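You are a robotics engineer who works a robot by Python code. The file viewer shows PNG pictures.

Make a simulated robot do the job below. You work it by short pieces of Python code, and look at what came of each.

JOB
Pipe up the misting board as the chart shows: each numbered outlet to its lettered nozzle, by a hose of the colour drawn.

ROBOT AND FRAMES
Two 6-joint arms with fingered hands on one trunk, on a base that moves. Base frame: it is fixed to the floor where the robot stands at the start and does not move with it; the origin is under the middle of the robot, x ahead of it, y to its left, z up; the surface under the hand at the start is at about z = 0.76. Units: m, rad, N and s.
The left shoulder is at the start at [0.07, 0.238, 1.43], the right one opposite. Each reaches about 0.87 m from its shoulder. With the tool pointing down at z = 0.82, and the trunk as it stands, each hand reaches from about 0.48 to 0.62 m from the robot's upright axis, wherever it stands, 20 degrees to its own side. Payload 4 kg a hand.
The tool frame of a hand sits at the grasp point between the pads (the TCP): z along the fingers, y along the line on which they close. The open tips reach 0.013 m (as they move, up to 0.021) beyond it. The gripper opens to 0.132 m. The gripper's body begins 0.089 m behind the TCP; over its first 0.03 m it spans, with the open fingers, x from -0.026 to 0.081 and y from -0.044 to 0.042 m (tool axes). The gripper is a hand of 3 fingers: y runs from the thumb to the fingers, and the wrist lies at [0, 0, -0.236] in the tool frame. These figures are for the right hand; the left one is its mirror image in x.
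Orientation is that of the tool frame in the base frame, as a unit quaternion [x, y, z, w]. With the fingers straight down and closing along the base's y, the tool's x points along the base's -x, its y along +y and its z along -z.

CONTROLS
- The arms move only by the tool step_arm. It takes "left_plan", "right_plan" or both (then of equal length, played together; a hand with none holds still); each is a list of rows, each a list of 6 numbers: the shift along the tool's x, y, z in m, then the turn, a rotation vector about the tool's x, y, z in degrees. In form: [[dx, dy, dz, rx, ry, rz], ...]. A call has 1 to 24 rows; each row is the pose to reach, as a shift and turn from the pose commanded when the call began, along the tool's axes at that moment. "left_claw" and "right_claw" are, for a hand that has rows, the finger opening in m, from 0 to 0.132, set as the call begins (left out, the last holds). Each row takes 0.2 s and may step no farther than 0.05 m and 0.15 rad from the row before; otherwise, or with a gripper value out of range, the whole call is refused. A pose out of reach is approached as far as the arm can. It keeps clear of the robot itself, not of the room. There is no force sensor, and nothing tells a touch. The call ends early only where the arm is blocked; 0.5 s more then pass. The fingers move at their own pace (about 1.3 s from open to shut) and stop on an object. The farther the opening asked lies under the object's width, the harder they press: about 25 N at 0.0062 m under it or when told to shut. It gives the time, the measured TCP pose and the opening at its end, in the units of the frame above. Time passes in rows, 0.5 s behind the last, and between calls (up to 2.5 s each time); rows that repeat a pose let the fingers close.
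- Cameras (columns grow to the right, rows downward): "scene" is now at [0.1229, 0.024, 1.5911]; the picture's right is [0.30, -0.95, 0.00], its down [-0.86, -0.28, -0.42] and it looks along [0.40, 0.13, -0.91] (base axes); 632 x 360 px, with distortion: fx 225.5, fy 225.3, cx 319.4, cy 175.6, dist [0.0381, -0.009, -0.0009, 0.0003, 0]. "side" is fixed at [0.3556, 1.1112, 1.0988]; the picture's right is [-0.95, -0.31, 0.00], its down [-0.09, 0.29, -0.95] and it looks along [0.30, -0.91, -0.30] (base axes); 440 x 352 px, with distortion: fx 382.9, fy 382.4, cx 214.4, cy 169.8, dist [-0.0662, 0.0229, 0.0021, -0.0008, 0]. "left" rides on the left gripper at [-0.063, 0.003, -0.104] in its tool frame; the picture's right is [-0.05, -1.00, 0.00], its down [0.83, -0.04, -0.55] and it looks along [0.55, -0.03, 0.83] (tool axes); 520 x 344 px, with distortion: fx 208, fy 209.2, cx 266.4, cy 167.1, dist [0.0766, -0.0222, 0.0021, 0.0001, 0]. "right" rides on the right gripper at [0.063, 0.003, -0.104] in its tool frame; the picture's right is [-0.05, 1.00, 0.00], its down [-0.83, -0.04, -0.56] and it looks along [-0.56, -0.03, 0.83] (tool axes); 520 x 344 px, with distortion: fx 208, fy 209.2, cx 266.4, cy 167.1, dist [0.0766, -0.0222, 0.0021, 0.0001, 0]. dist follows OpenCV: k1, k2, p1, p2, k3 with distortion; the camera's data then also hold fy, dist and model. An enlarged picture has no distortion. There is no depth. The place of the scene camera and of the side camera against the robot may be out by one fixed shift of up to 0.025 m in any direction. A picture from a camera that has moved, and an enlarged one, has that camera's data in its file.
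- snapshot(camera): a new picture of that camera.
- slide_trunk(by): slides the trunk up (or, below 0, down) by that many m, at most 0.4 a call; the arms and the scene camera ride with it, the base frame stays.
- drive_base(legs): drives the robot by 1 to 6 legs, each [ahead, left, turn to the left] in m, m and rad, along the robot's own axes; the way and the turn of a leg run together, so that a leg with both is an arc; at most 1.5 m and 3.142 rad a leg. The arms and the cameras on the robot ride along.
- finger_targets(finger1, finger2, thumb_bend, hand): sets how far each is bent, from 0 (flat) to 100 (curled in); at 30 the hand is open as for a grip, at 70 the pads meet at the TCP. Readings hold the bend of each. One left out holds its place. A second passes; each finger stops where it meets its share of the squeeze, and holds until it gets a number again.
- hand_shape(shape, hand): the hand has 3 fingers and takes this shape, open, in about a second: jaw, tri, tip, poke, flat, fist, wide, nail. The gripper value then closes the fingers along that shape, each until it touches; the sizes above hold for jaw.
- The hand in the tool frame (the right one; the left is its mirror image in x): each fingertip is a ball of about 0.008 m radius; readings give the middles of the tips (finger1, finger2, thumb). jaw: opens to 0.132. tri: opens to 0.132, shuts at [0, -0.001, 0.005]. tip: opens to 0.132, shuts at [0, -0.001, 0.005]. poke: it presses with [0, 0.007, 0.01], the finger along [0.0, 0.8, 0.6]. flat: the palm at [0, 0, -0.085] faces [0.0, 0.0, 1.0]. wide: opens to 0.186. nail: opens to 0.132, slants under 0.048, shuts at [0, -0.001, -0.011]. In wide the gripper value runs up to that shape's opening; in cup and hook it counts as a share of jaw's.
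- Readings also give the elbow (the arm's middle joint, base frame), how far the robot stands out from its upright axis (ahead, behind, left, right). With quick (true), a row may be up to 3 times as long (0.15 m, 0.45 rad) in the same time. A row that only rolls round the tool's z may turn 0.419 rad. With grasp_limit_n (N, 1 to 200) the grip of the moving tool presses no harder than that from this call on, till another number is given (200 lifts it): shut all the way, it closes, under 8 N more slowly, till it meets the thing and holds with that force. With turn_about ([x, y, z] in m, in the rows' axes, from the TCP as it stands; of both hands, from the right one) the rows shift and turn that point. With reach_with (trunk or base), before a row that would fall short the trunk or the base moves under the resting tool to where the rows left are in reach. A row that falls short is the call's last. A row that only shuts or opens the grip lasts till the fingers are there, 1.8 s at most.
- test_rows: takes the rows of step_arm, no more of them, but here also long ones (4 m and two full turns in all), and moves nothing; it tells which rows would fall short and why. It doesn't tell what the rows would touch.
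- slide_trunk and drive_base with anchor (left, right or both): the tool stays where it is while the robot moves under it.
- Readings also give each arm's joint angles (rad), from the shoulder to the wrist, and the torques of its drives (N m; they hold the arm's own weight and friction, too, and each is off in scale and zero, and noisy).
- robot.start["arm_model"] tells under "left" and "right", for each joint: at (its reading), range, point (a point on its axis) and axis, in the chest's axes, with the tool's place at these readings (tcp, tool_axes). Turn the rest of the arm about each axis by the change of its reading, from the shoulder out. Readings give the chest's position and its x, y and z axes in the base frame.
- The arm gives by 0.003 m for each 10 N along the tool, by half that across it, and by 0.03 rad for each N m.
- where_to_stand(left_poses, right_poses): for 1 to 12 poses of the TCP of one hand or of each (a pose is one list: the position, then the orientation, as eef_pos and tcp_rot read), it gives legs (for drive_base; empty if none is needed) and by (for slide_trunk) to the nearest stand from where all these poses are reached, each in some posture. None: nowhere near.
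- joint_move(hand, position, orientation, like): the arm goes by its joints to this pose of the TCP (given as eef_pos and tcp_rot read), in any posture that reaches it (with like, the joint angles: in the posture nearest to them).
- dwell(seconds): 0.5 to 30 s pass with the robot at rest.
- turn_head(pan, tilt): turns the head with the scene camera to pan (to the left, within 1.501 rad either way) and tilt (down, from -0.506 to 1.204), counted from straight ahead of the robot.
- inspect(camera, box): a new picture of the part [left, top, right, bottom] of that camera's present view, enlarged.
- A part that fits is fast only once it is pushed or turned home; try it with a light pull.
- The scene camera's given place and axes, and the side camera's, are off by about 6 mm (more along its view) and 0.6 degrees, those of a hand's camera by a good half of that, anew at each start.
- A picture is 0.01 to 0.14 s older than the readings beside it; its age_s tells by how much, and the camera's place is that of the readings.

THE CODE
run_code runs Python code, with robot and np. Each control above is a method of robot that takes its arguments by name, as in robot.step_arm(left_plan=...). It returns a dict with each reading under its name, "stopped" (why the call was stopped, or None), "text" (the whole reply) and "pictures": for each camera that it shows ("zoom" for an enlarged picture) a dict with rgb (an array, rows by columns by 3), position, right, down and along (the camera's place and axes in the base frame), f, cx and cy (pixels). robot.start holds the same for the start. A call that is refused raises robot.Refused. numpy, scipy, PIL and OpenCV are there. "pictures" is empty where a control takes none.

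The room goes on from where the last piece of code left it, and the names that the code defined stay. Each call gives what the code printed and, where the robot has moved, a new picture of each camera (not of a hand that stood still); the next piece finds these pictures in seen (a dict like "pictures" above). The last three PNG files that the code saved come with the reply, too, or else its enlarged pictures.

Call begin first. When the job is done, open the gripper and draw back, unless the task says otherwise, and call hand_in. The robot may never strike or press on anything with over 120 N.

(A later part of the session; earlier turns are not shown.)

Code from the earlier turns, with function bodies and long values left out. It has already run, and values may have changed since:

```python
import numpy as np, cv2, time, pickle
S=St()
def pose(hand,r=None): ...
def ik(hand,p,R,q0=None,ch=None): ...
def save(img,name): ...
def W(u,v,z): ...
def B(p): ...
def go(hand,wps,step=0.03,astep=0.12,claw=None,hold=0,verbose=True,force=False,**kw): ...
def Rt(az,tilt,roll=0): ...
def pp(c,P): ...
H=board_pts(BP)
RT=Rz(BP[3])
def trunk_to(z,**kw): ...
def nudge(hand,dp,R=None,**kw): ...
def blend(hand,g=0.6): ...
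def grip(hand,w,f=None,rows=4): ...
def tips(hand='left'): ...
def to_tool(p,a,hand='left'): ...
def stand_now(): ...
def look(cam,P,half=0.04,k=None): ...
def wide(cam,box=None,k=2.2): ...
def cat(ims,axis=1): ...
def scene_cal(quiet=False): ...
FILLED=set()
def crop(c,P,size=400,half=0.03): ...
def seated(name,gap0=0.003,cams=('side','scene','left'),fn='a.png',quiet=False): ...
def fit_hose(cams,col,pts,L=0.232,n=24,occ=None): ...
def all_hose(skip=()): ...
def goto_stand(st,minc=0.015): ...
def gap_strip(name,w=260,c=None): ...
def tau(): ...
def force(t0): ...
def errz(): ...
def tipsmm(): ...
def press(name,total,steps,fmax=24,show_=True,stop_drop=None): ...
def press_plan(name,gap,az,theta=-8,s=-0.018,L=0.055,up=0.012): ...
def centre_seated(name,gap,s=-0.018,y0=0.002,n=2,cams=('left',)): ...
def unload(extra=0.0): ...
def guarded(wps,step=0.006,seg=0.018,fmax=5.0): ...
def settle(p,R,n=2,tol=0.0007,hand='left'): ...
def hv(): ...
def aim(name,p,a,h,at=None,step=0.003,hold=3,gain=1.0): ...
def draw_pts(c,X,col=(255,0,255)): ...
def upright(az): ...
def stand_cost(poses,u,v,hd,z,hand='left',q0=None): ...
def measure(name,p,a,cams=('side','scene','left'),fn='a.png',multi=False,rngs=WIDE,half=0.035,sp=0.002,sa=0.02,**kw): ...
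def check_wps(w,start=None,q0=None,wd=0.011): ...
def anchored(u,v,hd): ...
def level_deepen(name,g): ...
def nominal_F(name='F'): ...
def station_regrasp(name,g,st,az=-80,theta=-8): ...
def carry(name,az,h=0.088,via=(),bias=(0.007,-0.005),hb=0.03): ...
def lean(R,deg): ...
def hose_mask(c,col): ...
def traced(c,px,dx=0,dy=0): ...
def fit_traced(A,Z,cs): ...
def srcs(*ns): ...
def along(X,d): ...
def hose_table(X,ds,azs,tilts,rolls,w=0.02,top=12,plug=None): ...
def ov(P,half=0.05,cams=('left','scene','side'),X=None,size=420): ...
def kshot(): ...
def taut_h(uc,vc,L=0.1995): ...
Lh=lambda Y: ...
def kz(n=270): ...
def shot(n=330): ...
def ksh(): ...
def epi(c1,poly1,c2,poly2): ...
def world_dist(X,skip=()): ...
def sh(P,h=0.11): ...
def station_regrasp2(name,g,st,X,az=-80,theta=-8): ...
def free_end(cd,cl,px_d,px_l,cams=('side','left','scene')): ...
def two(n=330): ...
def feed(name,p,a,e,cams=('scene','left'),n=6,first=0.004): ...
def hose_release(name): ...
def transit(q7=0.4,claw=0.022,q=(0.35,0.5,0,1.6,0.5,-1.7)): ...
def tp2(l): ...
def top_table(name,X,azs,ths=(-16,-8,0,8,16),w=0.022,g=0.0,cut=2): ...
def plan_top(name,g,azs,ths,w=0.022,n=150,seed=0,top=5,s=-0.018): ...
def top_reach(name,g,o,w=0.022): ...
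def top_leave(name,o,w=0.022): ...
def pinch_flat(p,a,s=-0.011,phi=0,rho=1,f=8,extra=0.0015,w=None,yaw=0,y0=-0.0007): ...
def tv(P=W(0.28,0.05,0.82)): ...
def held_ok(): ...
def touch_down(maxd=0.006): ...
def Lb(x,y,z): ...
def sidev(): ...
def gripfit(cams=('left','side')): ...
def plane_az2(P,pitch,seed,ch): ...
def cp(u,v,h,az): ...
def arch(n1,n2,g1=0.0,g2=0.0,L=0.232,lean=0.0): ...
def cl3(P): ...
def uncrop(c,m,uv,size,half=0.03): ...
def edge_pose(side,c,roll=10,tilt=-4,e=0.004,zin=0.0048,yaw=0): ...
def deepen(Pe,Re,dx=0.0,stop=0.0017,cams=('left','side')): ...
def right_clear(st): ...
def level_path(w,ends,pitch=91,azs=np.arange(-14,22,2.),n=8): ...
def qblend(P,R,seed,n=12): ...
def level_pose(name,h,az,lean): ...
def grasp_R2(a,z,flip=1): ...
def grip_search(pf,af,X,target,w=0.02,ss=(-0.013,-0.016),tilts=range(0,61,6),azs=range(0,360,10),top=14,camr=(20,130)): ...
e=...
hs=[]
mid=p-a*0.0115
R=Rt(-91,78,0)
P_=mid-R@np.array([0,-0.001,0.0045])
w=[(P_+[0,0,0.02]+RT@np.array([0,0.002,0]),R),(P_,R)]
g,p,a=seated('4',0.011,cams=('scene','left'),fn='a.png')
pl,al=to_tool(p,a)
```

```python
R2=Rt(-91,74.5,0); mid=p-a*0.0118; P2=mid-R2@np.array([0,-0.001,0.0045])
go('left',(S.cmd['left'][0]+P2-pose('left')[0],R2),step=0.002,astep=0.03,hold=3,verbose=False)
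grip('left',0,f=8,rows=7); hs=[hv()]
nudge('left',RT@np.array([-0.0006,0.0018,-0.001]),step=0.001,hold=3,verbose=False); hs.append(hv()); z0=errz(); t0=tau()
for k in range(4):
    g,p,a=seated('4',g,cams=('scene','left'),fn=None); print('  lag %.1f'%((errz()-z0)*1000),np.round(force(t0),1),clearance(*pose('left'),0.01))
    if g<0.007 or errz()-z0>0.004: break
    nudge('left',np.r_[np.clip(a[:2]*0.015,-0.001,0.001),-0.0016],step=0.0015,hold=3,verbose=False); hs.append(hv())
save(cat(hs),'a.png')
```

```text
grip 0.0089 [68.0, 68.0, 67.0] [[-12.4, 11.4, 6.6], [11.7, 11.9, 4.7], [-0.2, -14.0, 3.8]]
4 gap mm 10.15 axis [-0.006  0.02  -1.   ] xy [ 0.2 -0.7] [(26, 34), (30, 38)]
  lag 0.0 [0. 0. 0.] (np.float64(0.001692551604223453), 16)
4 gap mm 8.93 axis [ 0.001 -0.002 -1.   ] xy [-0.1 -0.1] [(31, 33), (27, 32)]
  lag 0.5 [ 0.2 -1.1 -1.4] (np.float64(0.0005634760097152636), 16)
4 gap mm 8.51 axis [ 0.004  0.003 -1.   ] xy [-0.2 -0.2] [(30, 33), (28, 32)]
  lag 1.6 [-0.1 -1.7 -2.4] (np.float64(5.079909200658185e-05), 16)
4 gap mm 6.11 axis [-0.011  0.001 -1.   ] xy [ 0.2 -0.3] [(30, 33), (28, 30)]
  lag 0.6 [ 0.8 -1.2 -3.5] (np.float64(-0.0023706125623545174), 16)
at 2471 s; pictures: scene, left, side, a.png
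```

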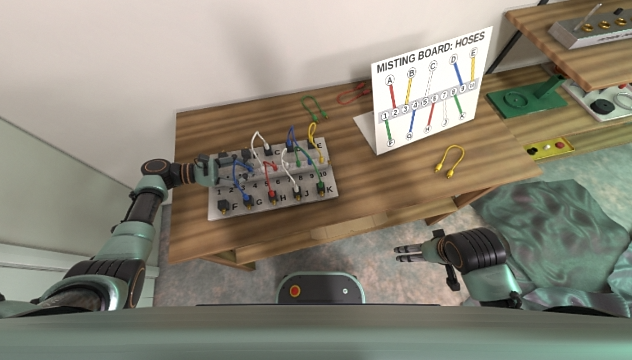

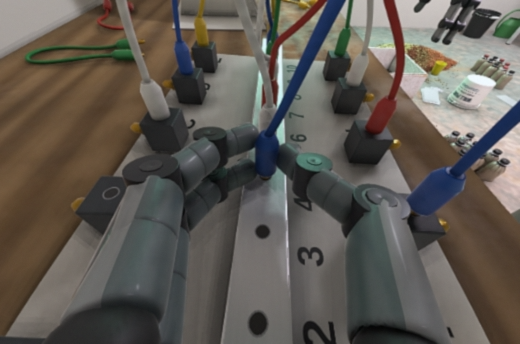

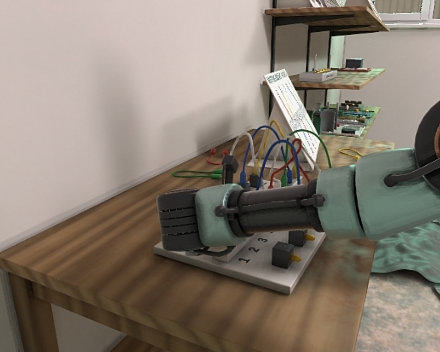

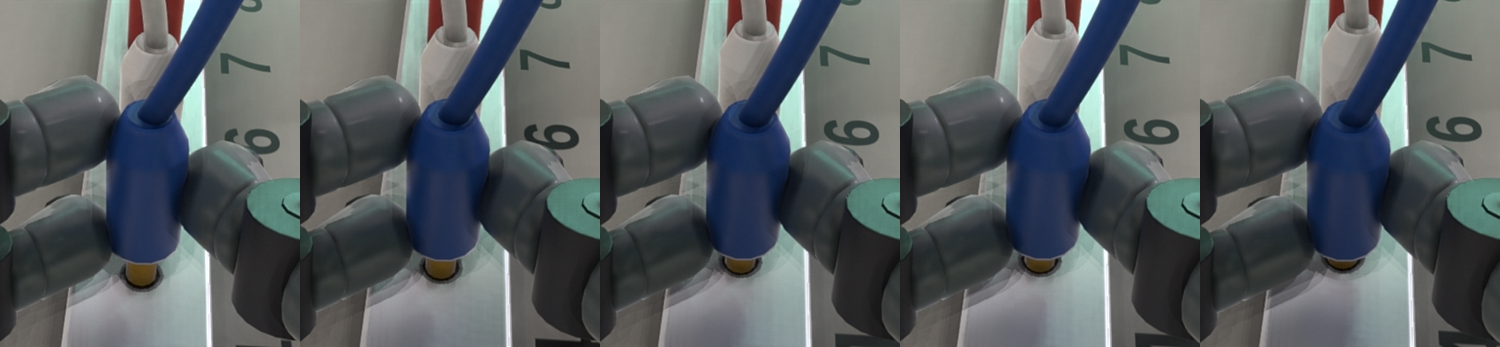

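```python
unload(); grip('left',0.016,rows=4); grip('left',0.024,rows=4); blend('left',0.5); FILLED.add('4')
p0,R0=S.cmd['left']
print('lag',guarded((p0-R0[:,2]*0.04+[0,0,0.002],R0),step=0.008,seg=0.02)); print('lag',guarded((p0-R0[:,2]*0.09+[0,0,0.012],R0),step=0.012,seg=0.026))
Pv=W(-0.055,0.09,0.87); cL=wide('left',k=1.3); cC=look('scene',Pv,0.09)
trunk_to(1.40); cS=look('side',Pv,0.09); cs=[cS,cC,cL]
save(cat([c['rgb'] for c in cs]),'a.png')
```

```text
grip 0.0145 [66.0, 66.0, 66.0] [[-12.8, 13.7, 5.7], [12.0, 14.9, 4.6], [-0.9, -16.7, 3.7]]
grip 0.0228 [62.0, 63.0, 63.0] [[-12.0, 20.4, 5.7], [11.8, 19.6, 5.1], [0.6, -20.7, 4.7]]
lag 0.0010762866377219881
lag 0.0020095649885879777
chest z 1.3992
at 2481 s; pictures: scene, right, left, side, a.png
```

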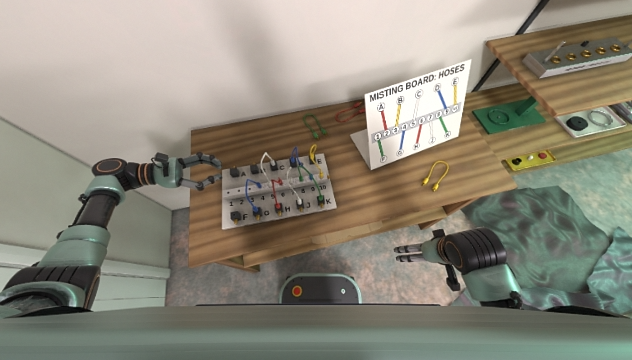

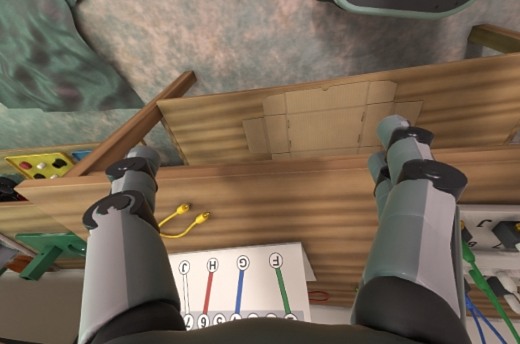

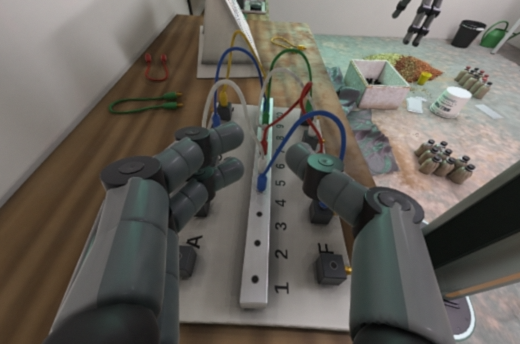

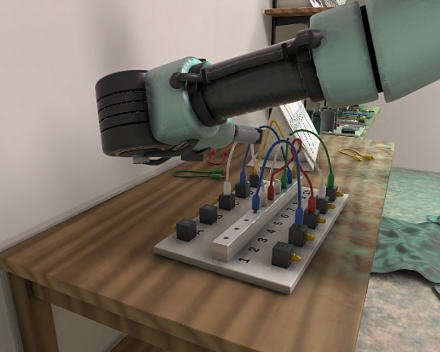

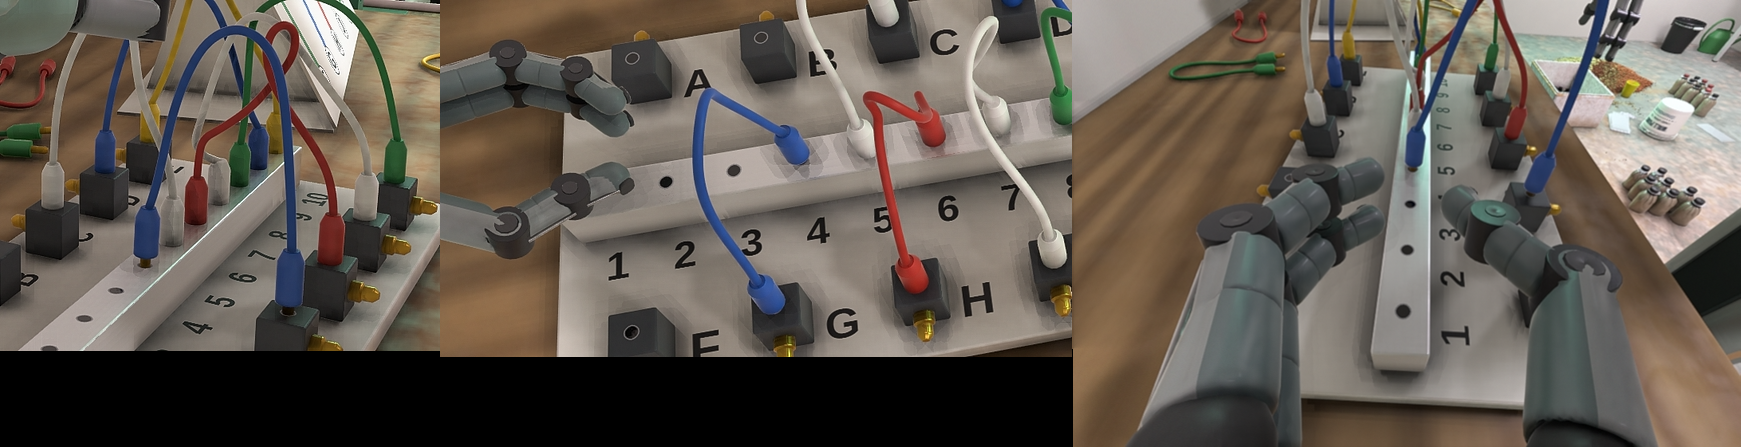

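```python
tS=traced(cS,[(291,250),(291,190),(286,125),(272,70),(255,40),(236,31),(210,42),(186,80),(168,135),(156,180),(148,207)])
tC=traced(cC,[(758,278),(725,240),(703,195),(698,145),(703,105),(712,93),(735,104),(765,121),(784,131)],dx=440)
Xp=arch('G','4',0.006,0.006); X=fit_hose([tS,tC],'blue',list(Xp[::8])+[Xp[-1]],occ=[(np.zeros(3),0.001)]); HOSES['cur']=X; print(B(X[::6]))
save(cat([draw_pts(c,X) for c in cs]),'a.png')
top_table('4',X,azs=(20,35,50,65,80,95),ths=(-12,-8,-4),g=0.003)
top_table('G',X,azs=(65,80,95,110,125,140,155,170,185),ths=(-12,-8,-4),g=0.003)
```

```text
[[-0.0985  0.1003  0.8401]
 [-0.0959  0.1004  0.8712]
 [-0.0922  0.1012  0.9022]
 [-0.0821  0.0972  0.9313]
 [-0.0579  0.0896  0.9458]
 [-0.0369  0.0872  0.9241]
 [-0.0273  0.0857  0.8945]
 [-0.0193  0.0813  0.8646]]
20 [(-12, 4, 13, -5, 0), (-8, 4, 10, -9, 0), (-4, 3, 3, -13, 0)]
35 [(-12, 8, 9, 3, 0), (-8, 9, 4, -3, 0), (-4, 9, -1, -7, 0)]
50 [(-12, 8, 3, 10, 1), (-8, 9, -2, 4, 1), (-4, 10, -8, -2, 1)]
65 [(-12, 8, -3, 17, 1), (-8, 9, -9, 10, 1), (-4, 10, -10, 3, 0)]
80 [(-12, 8, -9, 21, 1), (-8, 9, -10, 16, 0), (-4, 10, -13, 8, 0)]
95 [(-12, 9, -12, 19, 0), (-8, 10, -15, 14, 0), (-4, 11, -15, 9, 0)]
65 [(-12, 9, -12, 46, 1), (-8, 10, -20, 46, 1), (-4, 11, -27, 43, 1)]
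80 [(-12, 9, -7, 53, 0), (-8, 10, -14, 52, 0), (-4, 11, -22, 50, 0)]
95 [(-12, 9, -2, 54, 0), (-8, 10, -9, 54, 0), (-4, 11, -16, 54, 0)]
110 [(-12, 11, 3, 50, 0), (-8, 11, -4, 49, 0), (-4, 12, -12, 49, 0)]
125 [(-12, 10, 3, 43, 0), (-8, 11, 0, 42, 0), (-4, 12, -7, 41, 0)]
140 [(-12, 10, 2, 37, 0), (-8, 11, -3, 35, 0), (-4, 11, -5, 33, 0)]
155 [(-12, 9, 1, 29, 0), (-8, 10, -5, 27, 0), (-4, 11, -10, 25, 0)]
170 [(-12, 9, 1, 22, 0), (-8, 10, -5, 20, 0), (-4, 11, -10, 18, 0)]
185 [(-12, 9, 2, 18, 0), (-8, 10, -2, 18, 0), (-4, 11, -4, 17, 0)]
at 2481 s; pictures: a.png
```

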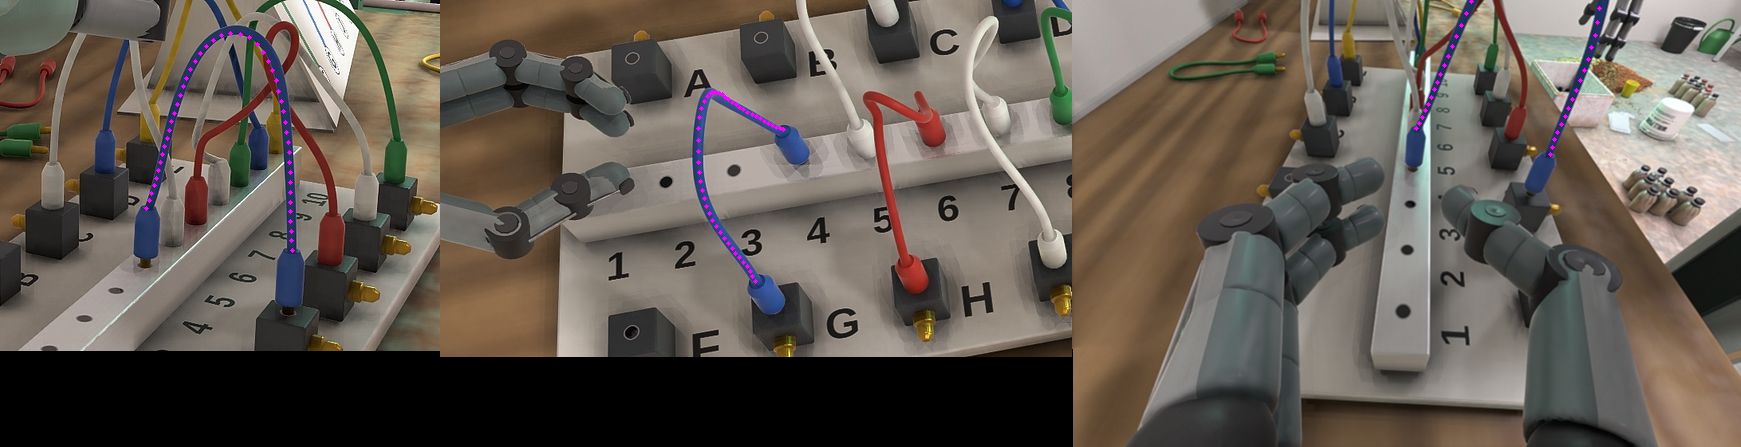

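```python
T4=plan_top('4',0.006,(40,45),(-11,),n=150,s=-0.0185); TG=plan_top('G',0.006,(122,183),(-10,),n=100,s=-0.0185)
for st in [(-0.53,-0.30,0,1.38),(-0.52,-0.34,0,1.36),(-0.54,-0.25,0,1.38),(-0.56,-0.35,0,1.39)]:
    print(st,[round(float(stand_cost([(o[5],o[6])]+o[7],*st)[0]),1) for o in T4+TG])
```

```text
0 az 40 th -11 hoses 3.6 (end 3.0) clear 11.1 via [-0.005  0.021  0.042] [0.007 0.03  0.135] loop 1
1 az 45 th -11 hoses 3.5 (end 3.4) clear 11.7 via [-0.015  0.063  0.06 ] [-0.044  0.094  0.135] loop 1
0 az 122 th -10 hoses 2.0 (end 1.1) clear 14.1 via [0.    0.    0.045] [0.    0.    0.135] loop 0
1 az 183 th -10 hoses 1.7 (end -2.1) clear 12.9 via [0.    0.    0.045] [0.    0.    0.135] loop 0
(-0.53, -0.3, 0, 1.38) [1.0, 0.7, 0.0, 0.0]
(-0.52, -0.34, 0, 1.36) [1.2, 0.7, 0.0, 0.0]
(-0.54, -0.25, 0, 1.38) [1.3, 1.1, 0.0, 0.0]
(-0.56, -0.35, 0, 1.39) [2.0, 1.8, 0.2, 0.0]
at 2481 s; pictures: none, as the robot has not moved
```

```python
transit(q7=1.5); goto_stand((-0.525,-0.32,0,1.38)); scene_cal(quiet=True)
o=T4[1]; print(check_wps(o[7][1:]+[(o[5],o[6])],start=o[7][0],q0=ik('left',*o[7][0],[0.3,0.5,0,1.3,0.4,-1.6,2.0],None)[0],wd=0.022)['qc'])
g=top_reach('4',0.0062,o); save(tv(H['4']+[0,0,0.06]),'b.png')
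```

```text
transit [0.1026 0.2392 1.0083]
jroute try 0 clear 110.6 hoses 58.5 qc 0.00 [ 0.35  0.5   0.    1.6   0.5  -1.7   1.5 ]
left B [0.1023 0.2407 1.0086] err mm [-0.3  1.5  0.3] deg [-0.14 -0.11  0.23] w 0.0214 q [ 0.34  0.51  0.    1.62  0.51 -1.7   1.51]
base B [-0.5296 -0.3185] hd -0.26
chest z 1.3803
clear 5.2 hoses 3.5 qc 0.0 [ 0.54  0.35  0.    0.86  0.4  -1.6   2.08]
0
route try 0 clear 135.6 hoses 45.5 qc 0.00 [ 0.43  0.69  0.    1.26  0.74 -1.92  2.14]
left B [-0.0554  0.1705  0.9702] err mm [-1.8  0.4  0.2] deg [0.17 0.26 0.13] w 0.0214 q [ 0.41  0.7   0.    1.29  0.74 -1.92  2.16]
lag 0.0016304899984763116
  off [0.9 2.5 1.5] [(48, 49)]
  off [ 0.4 -0.2 -0.2] [(48, 49)]
4 gap mm 6.68 axis [ 0.025 -0.027 -0.999] xy [-0.8 -0.1] [(2, 12), (47, 49), (24, 32)]
at 2500 s; pictures: scene, right, left, side, a.png, b.png
```

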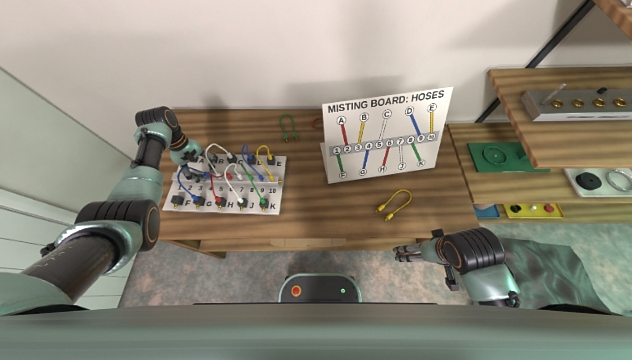

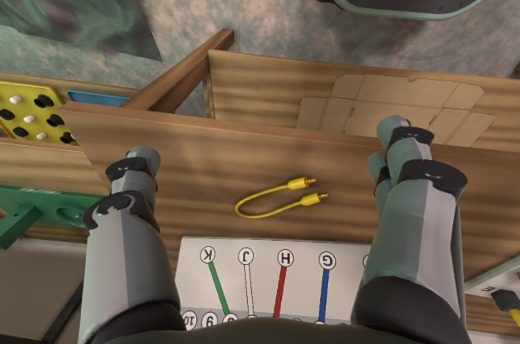

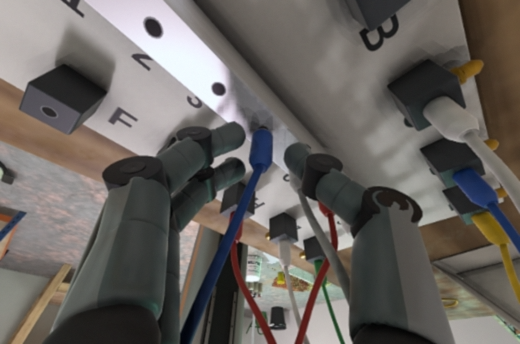

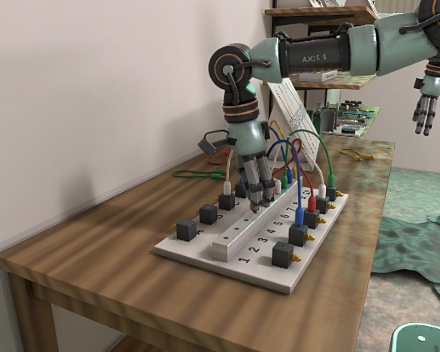

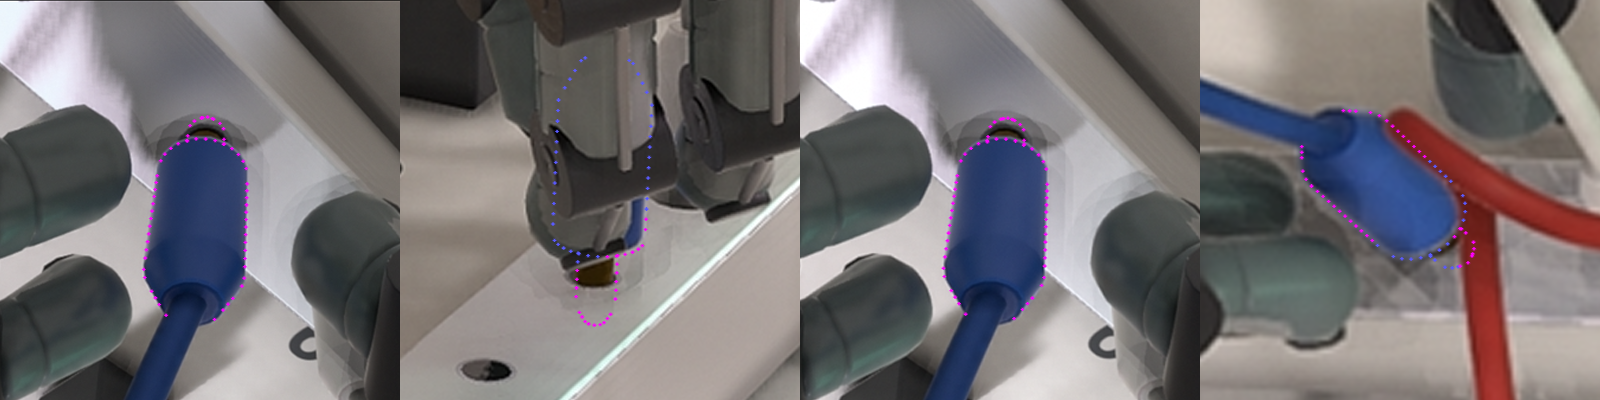

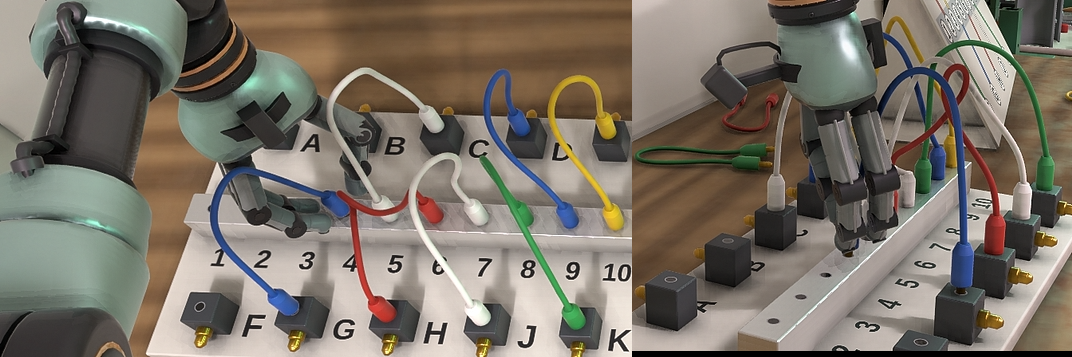

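```python
grip('left',0,f=16,rows=6); h_=hv()
ims=press('4',0.018,6,fmax=20); save(cat(ims),'b.png'); save(cat([h_,hv(),ov(H['4']+[0,0,0.012],0.03,cams=('scene',),size=347)]),'a.png')
print('lag',round(errz()*1000,1),'tips above top',np.round((tips('left')[:,2]-H['4'][2])*1000,1))
```

```text
grip 0.0017 [68.0, 70.0, 70.0] [[-11.5, 11.6, 6.3], [12.1, 8.7, 3.7], [0.1, -8.3, 4.0]]
  down 0.4 mm  F [ 0.1 -0.5 -4.9] [[-12.5, 9.4, 5.4], [12.3, 7.7, 3.7], [0.1, -8.3, 4.0]]
  down 2.0 mm  F [ 0.7 -0.4 -8.7] [[-12.5, 9.4, 5.4], [12.3, 7.7, 3.7], [0.1, -8.3, 4.0]]
  down 1.5 mm  F [  0.4  -0.3 -13.2] [[-13.0, 10.7, 5.7], [12.4, 6.0, 4.1], [0.8, -8.3, 2.5]]
  down 2.9 mm  F [  1.1  -0.1 -16.4] [[-13.0, 10.7, 5.7], [12.0, 4.5, 3.1], [0.8, -8.3, 2.5]]
  down 4.1 mm  F [  0.8  -0.2 -21.2] [[-13.0, 10.7, 5.7], [12.0, 4.5, 3.1], [0.8, -8.3, 2.5]]
lag 9.8 tips above top [16.  23.1 21.7]
at 2508 s; pictures: scene, left, side, b.png, a.png
```

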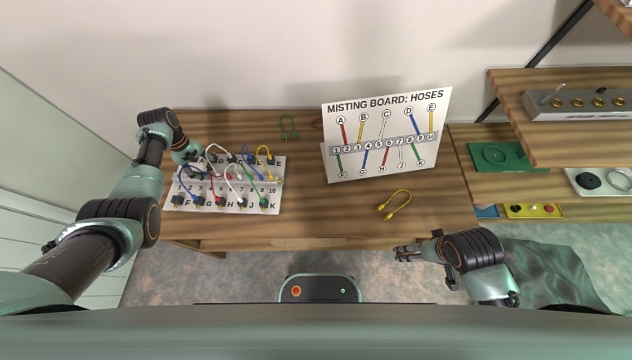

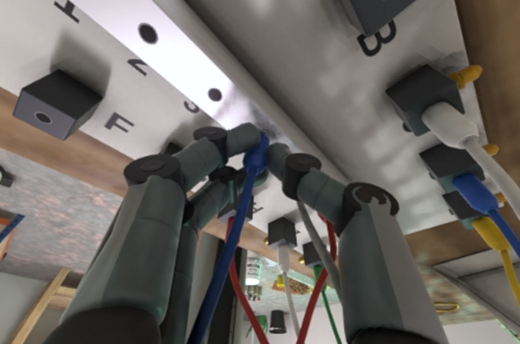

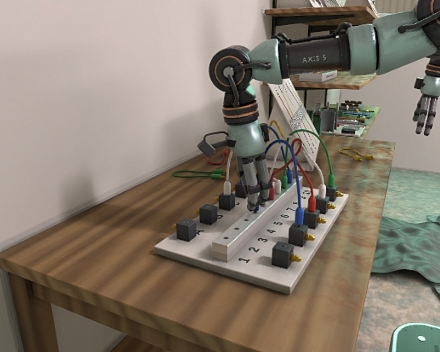

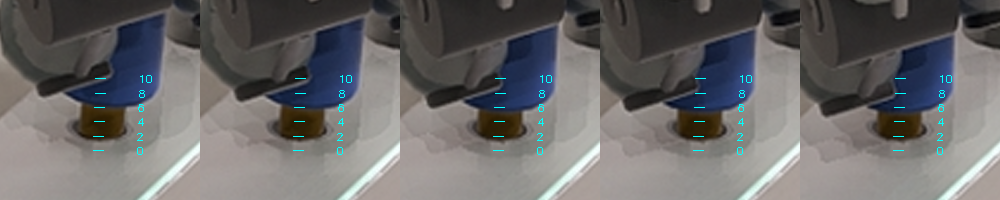

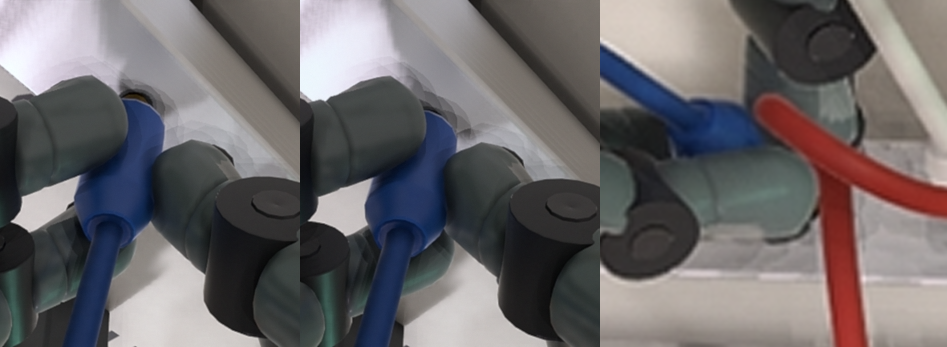

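```python
def regrip_press(name,g,az,theta=-7,s=-0.018,f=16,do=True,total=0.018,steps=6,dx=0.0):
    unload(); grip('left',0.018,rows=5); blend('left',0.7)
    pg,Rg,_=press_plan(name,g,az,theta=theta,s=s)
    go('left',(pg,Rg),step=0.003,astep=0.04,hold=3,verbose=False)
    ims=[centre_seated(name,g,s=s)]
    if dx: nudge('left',Rg[:,0]*dx,step=0.002,hold=2,verbose=False)
    for k in range(3):
        grip('left',0,f=f,rows=6); t_=np.array(tipsmm()); d=t_[0,1]-t_[1,1]; ims.append(hv())
        if abs(d)<2.2 or k==2: break
        grip('left',0.012,rows=4); nudge('left',Rg[:,0]*(-d*0.00035-np.sign(d)*0.0004),step=0.002,hold=3,verbose=False)
    if do:
        st=press(name,total,steps,fmax=20); save(cat(st),'b.png'); ims.append(hv())
        print('lag',round(errz()*1000,1),'tips above top',np.round((tips('left')[:,2]-H[name][2])*1000,1))
    save(cat(ims),'a.png')
regrip_press('4',0.0057,47,dx=-0.0005)
```

```text
grip 0.0191 [64.0, 64.0, 64.0] [[-12.2, 17.7, 6.0], [12.1, 17.3, 5.2], [-0.8, -17.7, 3.9]]
  off [ 0.4  1.2 -0.4] [(50, 51)]
  off [0.3 1.2 0.5] [(50, 51)]
  off [-0.2 -1.  -0.7] [(43, 51)]
grip 0.0052 [69.0, 72.0, 68.0] [[-12.2, 10.3, 5.3], [11.7, 5.1, 3.3], [0.6, -12.3, 3.3]]
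grip 0.0106 [67.0, 70.0, 66.0] [[-12.6, 13.1, 5.0], [12.6, 8.1, 4.3], [0.9, -14.9, 3.1]]
grip 0.0052 [73.0, 69.0, 68.0] [[-11.8, 1.2, 2.7], [12.1, 10.6, 5.3], [0.2, -11.0, 3.0]]
grip 0.0101 [72.0, 66.0, 66.0] [[-12.1, 5.4, 2.5], [11.3, 13.6, 4.3], [-0.4, -13.6, 3.2]]
grip 0.0038 [75.0, 68.0, 68.0] [[-12.2, -2.6, 0.8], [11.3, 10.4, 5.1], [0.2, -9.8, 3.2]]
  down 1.9 mm  F [ 1.4  0.2 -4.5] [[-12.2, -2.6, 0.8], [11.3, 10.4, 5.1], [0.2, -9.8, 3.2]]
  down 2.7 mm  F [ 2.2  0.7 -8.7] [[-12.2, -2.6, 0.8], [11.3, 10.4, 5.1], [0.0, -9.5, 1.4]]
  down 3.7 mm  F [ -0.7   1.9 -10.9] [[-12.2, -2.6, 0.8], [11.6, 10.0, 5.2], [0.0, -9.5, 1.4]]
  down 5.3 mm  F [  0.4   1.5 -15.6] [[-12.2, -2.6, 0.8], [11.6, 10.0, 5.2], [0.1, -7.5, 2.1]]
  down 7.5 mm  F [  1.1   1.5 -17. ] [[-12.2, -2.6, 0.8], [11.6, 10.0, 5.2], [0.1, -7.5, 2.1]]
  down 12.4 mm  F [  0.4   2.1 -13.2] [[-12.2, -2.6, 0.8], [11.1, 8.9, 4.7], [0.1, -7.5, 2.1]]
lag 5.5 tips above top [13.6 12.4 13.7]
at 2532 s; pictures: scene, left, side, b.png, a.png
```

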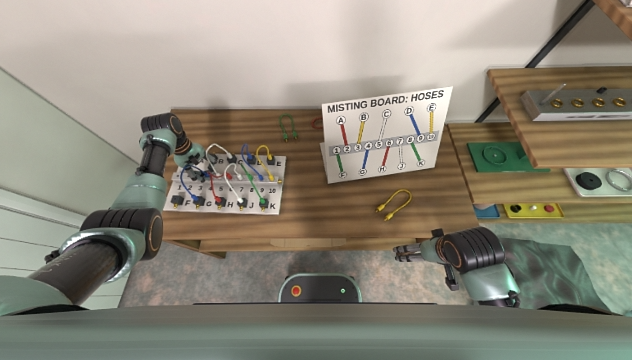

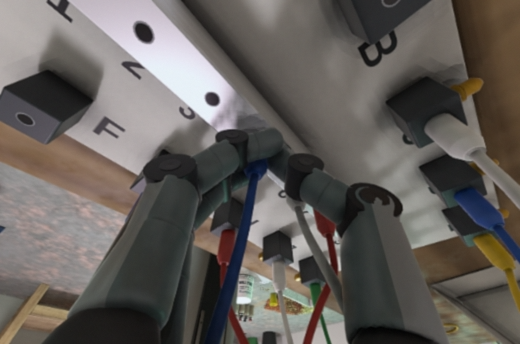

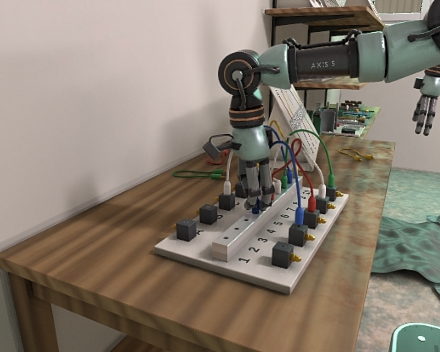

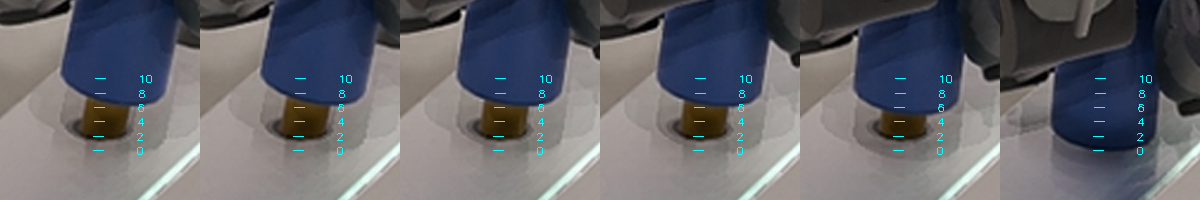

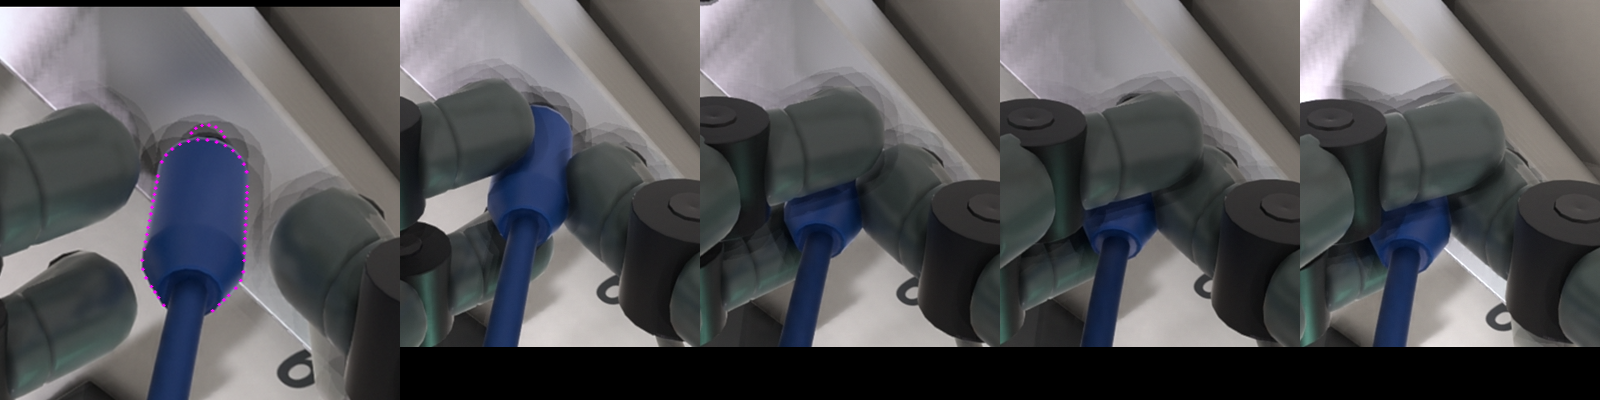

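```python
o=T4[1]
print(pose('left')[0], o[5])
unload(); grip('left',0.022,rows=5); blend('left',0.5)
i1=hv()
ap=o[7]
print('lag',guarded([ap[2],ap[1]],step=0.01,seg=0.025))
i2=hv()
print('lag',guarded([ap[0]],step=0.01,seg=0.025))
save(cat([i1,i2,hv()]),'a.png'); save(cat([gap_strip('4',300),gap_strip('G',300)]),'b.png')
```

```text
[0.5033 0.4678 0.8219] [0.5017 0.4685 0.835 ]
grip 0.0231 [62.0, 63.0, 63.0] [[-12.0, 21.0, 6.3], [12.4, 19.1, 5.0], [-0.1, -19.7, 3.7]]
lag 0.0034699170674560263
lag 0.003114722015135825
at 2545 s; pictures: scene, left, side, a.png, b.png
```

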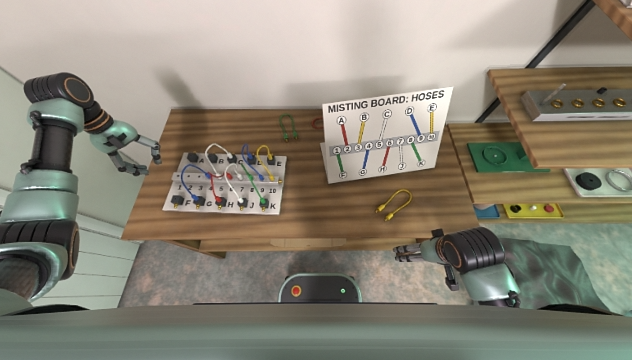

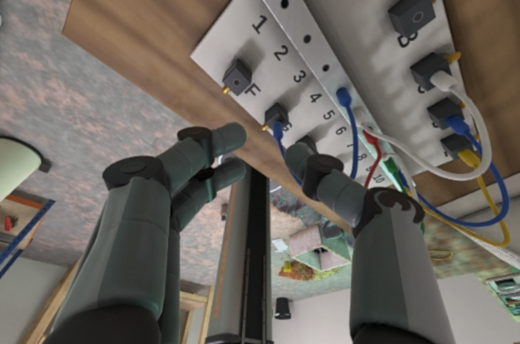

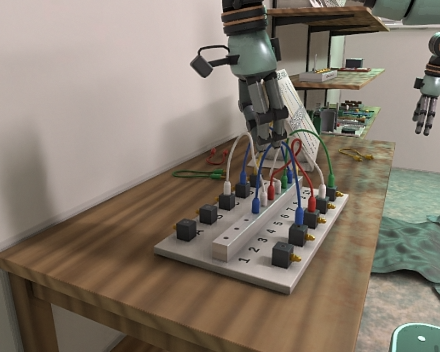

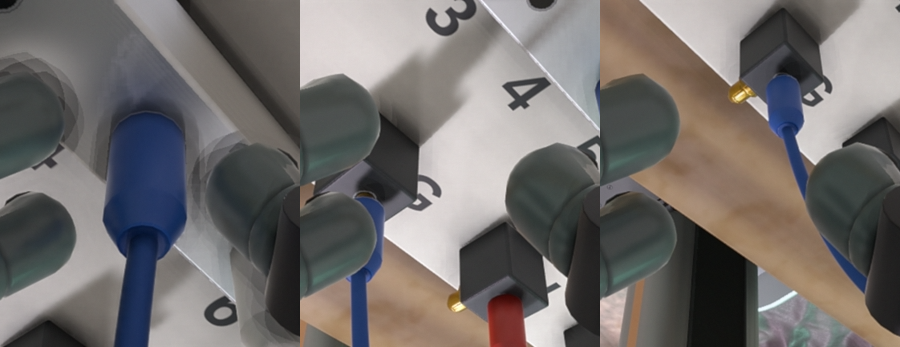

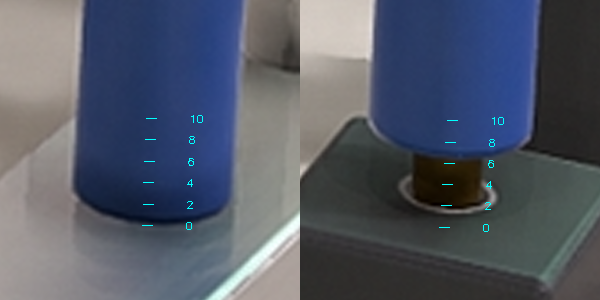

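```python
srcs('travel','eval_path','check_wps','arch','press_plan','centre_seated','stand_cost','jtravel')
print(stand_now())
```

```text
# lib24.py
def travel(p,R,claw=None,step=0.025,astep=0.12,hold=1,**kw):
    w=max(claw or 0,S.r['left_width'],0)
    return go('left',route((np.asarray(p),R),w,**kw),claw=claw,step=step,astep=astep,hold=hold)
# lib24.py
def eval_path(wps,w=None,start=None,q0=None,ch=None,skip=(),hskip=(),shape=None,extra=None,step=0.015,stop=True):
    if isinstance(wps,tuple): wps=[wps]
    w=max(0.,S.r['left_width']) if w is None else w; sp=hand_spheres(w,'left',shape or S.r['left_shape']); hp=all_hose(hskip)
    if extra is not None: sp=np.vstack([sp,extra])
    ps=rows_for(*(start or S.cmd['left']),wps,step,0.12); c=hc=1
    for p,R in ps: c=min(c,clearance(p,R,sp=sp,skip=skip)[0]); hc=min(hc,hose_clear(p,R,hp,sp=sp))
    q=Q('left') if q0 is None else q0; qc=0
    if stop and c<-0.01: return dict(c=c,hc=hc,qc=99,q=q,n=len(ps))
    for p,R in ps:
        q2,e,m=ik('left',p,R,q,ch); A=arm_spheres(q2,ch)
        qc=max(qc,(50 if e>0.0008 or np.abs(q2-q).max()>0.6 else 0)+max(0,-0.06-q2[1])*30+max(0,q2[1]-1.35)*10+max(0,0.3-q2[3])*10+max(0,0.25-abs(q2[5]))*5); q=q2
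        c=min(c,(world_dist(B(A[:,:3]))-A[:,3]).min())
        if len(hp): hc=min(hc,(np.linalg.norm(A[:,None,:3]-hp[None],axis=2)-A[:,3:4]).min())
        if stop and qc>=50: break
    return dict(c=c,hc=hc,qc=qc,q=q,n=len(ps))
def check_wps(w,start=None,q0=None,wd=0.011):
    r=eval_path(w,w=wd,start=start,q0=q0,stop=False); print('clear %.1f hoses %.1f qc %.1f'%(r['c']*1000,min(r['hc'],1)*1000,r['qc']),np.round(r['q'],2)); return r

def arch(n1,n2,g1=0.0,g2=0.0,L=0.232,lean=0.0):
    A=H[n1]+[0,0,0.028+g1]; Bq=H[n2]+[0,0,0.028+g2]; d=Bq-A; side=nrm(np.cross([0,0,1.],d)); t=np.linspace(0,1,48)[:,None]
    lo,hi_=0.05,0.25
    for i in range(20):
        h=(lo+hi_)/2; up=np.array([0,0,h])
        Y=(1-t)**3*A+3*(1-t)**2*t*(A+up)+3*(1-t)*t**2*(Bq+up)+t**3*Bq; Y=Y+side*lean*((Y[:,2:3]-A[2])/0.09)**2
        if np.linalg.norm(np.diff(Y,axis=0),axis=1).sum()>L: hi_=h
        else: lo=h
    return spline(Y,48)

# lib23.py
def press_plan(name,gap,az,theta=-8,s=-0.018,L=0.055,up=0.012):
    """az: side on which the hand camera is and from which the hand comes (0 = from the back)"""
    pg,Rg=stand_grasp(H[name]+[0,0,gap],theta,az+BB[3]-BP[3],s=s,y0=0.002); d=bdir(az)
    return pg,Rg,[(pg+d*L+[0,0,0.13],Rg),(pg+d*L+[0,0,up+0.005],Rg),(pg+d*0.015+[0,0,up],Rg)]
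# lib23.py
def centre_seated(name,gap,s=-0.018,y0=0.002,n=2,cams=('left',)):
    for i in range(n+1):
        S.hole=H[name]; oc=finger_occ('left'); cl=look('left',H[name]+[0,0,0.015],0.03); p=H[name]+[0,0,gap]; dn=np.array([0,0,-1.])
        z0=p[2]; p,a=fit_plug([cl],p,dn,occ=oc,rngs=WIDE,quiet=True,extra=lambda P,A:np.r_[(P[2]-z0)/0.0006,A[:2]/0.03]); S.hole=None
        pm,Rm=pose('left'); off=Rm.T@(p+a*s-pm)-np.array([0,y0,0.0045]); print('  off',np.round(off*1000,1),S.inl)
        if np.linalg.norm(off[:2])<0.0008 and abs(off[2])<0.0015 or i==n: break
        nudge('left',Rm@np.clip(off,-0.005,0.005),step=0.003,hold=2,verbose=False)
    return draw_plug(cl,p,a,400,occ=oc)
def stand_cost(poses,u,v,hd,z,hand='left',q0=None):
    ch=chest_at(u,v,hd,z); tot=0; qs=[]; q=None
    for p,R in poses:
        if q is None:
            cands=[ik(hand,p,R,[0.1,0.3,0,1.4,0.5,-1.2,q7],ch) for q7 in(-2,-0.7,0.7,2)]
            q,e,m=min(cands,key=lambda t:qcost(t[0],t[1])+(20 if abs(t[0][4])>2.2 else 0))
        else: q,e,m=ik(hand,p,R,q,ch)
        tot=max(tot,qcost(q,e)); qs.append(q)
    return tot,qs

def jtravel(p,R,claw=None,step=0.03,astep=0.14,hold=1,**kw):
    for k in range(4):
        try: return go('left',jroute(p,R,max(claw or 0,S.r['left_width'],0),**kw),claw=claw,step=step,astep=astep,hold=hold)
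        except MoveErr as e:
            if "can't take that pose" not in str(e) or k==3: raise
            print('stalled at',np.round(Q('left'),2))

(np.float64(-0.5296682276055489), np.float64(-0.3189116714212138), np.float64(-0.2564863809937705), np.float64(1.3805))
at 2545 s; pictures: none, as the robot has not moved
```

```python
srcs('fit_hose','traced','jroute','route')
X=HOSES['cur']; print(np.round(B(X[::6]),3))
cs=wide('side',[200,110,345,250],k=5); cz=wide('scene',[150,120,300,230],k=5)
def dr(c,X,col=(0,255,255)):
    im=np.ascontiguousarray(c['rgb'].copy())
    for q in pp(c,X): cv2.circle(im,(int(q[0]),int(q[1])),1,col,-1)
    return im
save(dr(cs,X),'a.png'); save(dr(cz,X),'b.png')
```

```text
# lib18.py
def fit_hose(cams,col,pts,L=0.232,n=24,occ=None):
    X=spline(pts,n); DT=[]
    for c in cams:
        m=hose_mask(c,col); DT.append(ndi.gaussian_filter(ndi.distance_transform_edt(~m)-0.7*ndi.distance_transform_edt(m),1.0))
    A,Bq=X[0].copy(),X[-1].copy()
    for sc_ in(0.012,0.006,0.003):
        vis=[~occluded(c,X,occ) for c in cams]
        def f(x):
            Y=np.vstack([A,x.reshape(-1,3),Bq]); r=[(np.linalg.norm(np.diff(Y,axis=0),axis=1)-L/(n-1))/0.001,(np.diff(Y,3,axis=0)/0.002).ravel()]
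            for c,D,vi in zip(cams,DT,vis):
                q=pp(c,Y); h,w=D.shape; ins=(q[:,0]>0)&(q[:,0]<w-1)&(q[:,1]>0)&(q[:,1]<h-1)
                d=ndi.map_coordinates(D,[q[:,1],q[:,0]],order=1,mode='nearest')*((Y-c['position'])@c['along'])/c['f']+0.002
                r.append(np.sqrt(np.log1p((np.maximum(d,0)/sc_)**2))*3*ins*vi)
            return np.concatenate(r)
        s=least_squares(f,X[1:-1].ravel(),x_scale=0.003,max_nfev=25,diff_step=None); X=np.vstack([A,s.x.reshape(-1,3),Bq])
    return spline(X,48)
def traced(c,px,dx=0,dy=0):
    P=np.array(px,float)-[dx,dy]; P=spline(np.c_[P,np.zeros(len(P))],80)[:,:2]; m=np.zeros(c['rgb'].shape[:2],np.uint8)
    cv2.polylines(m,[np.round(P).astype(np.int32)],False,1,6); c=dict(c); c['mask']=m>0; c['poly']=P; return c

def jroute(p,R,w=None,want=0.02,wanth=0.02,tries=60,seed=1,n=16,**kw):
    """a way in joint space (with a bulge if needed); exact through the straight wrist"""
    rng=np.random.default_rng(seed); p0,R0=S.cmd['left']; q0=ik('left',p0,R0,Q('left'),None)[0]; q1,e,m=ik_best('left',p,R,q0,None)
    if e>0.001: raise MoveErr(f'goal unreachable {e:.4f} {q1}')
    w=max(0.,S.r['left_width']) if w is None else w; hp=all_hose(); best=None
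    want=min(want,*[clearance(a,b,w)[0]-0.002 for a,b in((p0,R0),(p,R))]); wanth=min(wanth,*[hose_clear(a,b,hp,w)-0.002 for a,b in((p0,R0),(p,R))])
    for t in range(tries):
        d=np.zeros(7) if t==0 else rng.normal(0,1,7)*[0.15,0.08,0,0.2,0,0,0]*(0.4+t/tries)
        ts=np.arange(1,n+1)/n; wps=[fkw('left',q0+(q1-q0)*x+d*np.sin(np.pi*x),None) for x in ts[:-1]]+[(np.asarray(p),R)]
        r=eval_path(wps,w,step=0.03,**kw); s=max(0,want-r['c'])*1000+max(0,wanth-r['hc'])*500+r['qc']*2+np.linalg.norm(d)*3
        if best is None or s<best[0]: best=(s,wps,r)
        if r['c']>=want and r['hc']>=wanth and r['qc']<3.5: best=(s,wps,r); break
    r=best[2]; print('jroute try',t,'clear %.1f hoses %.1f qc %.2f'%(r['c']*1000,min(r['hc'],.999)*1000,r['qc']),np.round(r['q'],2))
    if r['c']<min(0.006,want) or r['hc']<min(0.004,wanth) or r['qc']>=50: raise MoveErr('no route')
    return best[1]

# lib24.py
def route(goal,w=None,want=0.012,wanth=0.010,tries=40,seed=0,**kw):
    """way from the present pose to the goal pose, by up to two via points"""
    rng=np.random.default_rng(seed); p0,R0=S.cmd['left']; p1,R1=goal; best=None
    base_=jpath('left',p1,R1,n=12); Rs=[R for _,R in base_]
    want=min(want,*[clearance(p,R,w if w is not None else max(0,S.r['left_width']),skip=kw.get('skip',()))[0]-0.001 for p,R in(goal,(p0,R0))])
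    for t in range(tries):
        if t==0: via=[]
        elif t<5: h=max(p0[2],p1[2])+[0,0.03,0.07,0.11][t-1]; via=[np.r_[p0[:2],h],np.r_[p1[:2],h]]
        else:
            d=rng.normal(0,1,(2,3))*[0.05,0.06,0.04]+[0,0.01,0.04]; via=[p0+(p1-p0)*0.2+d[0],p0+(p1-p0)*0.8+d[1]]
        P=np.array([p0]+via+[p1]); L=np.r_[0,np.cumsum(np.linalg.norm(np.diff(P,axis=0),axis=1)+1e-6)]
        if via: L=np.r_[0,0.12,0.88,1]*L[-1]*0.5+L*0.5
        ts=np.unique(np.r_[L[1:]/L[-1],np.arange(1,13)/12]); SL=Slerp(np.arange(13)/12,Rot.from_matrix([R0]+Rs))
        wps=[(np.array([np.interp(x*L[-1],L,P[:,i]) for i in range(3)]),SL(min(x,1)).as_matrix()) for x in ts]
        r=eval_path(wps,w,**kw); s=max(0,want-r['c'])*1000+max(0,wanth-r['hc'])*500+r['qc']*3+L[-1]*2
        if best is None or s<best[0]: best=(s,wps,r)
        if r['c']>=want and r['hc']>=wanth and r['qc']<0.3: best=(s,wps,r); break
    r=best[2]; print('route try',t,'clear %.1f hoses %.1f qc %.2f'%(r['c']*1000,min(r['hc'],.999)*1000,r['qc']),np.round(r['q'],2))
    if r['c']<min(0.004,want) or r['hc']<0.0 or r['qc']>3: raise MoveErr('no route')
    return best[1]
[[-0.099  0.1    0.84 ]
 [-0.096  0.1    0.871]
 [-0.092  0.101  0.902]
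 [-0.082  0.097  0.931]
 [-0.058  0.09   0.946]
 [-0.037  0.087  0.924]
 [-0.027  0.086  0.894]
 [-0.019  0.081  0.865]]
at 2545 s; pictures: a.png, b.png
```

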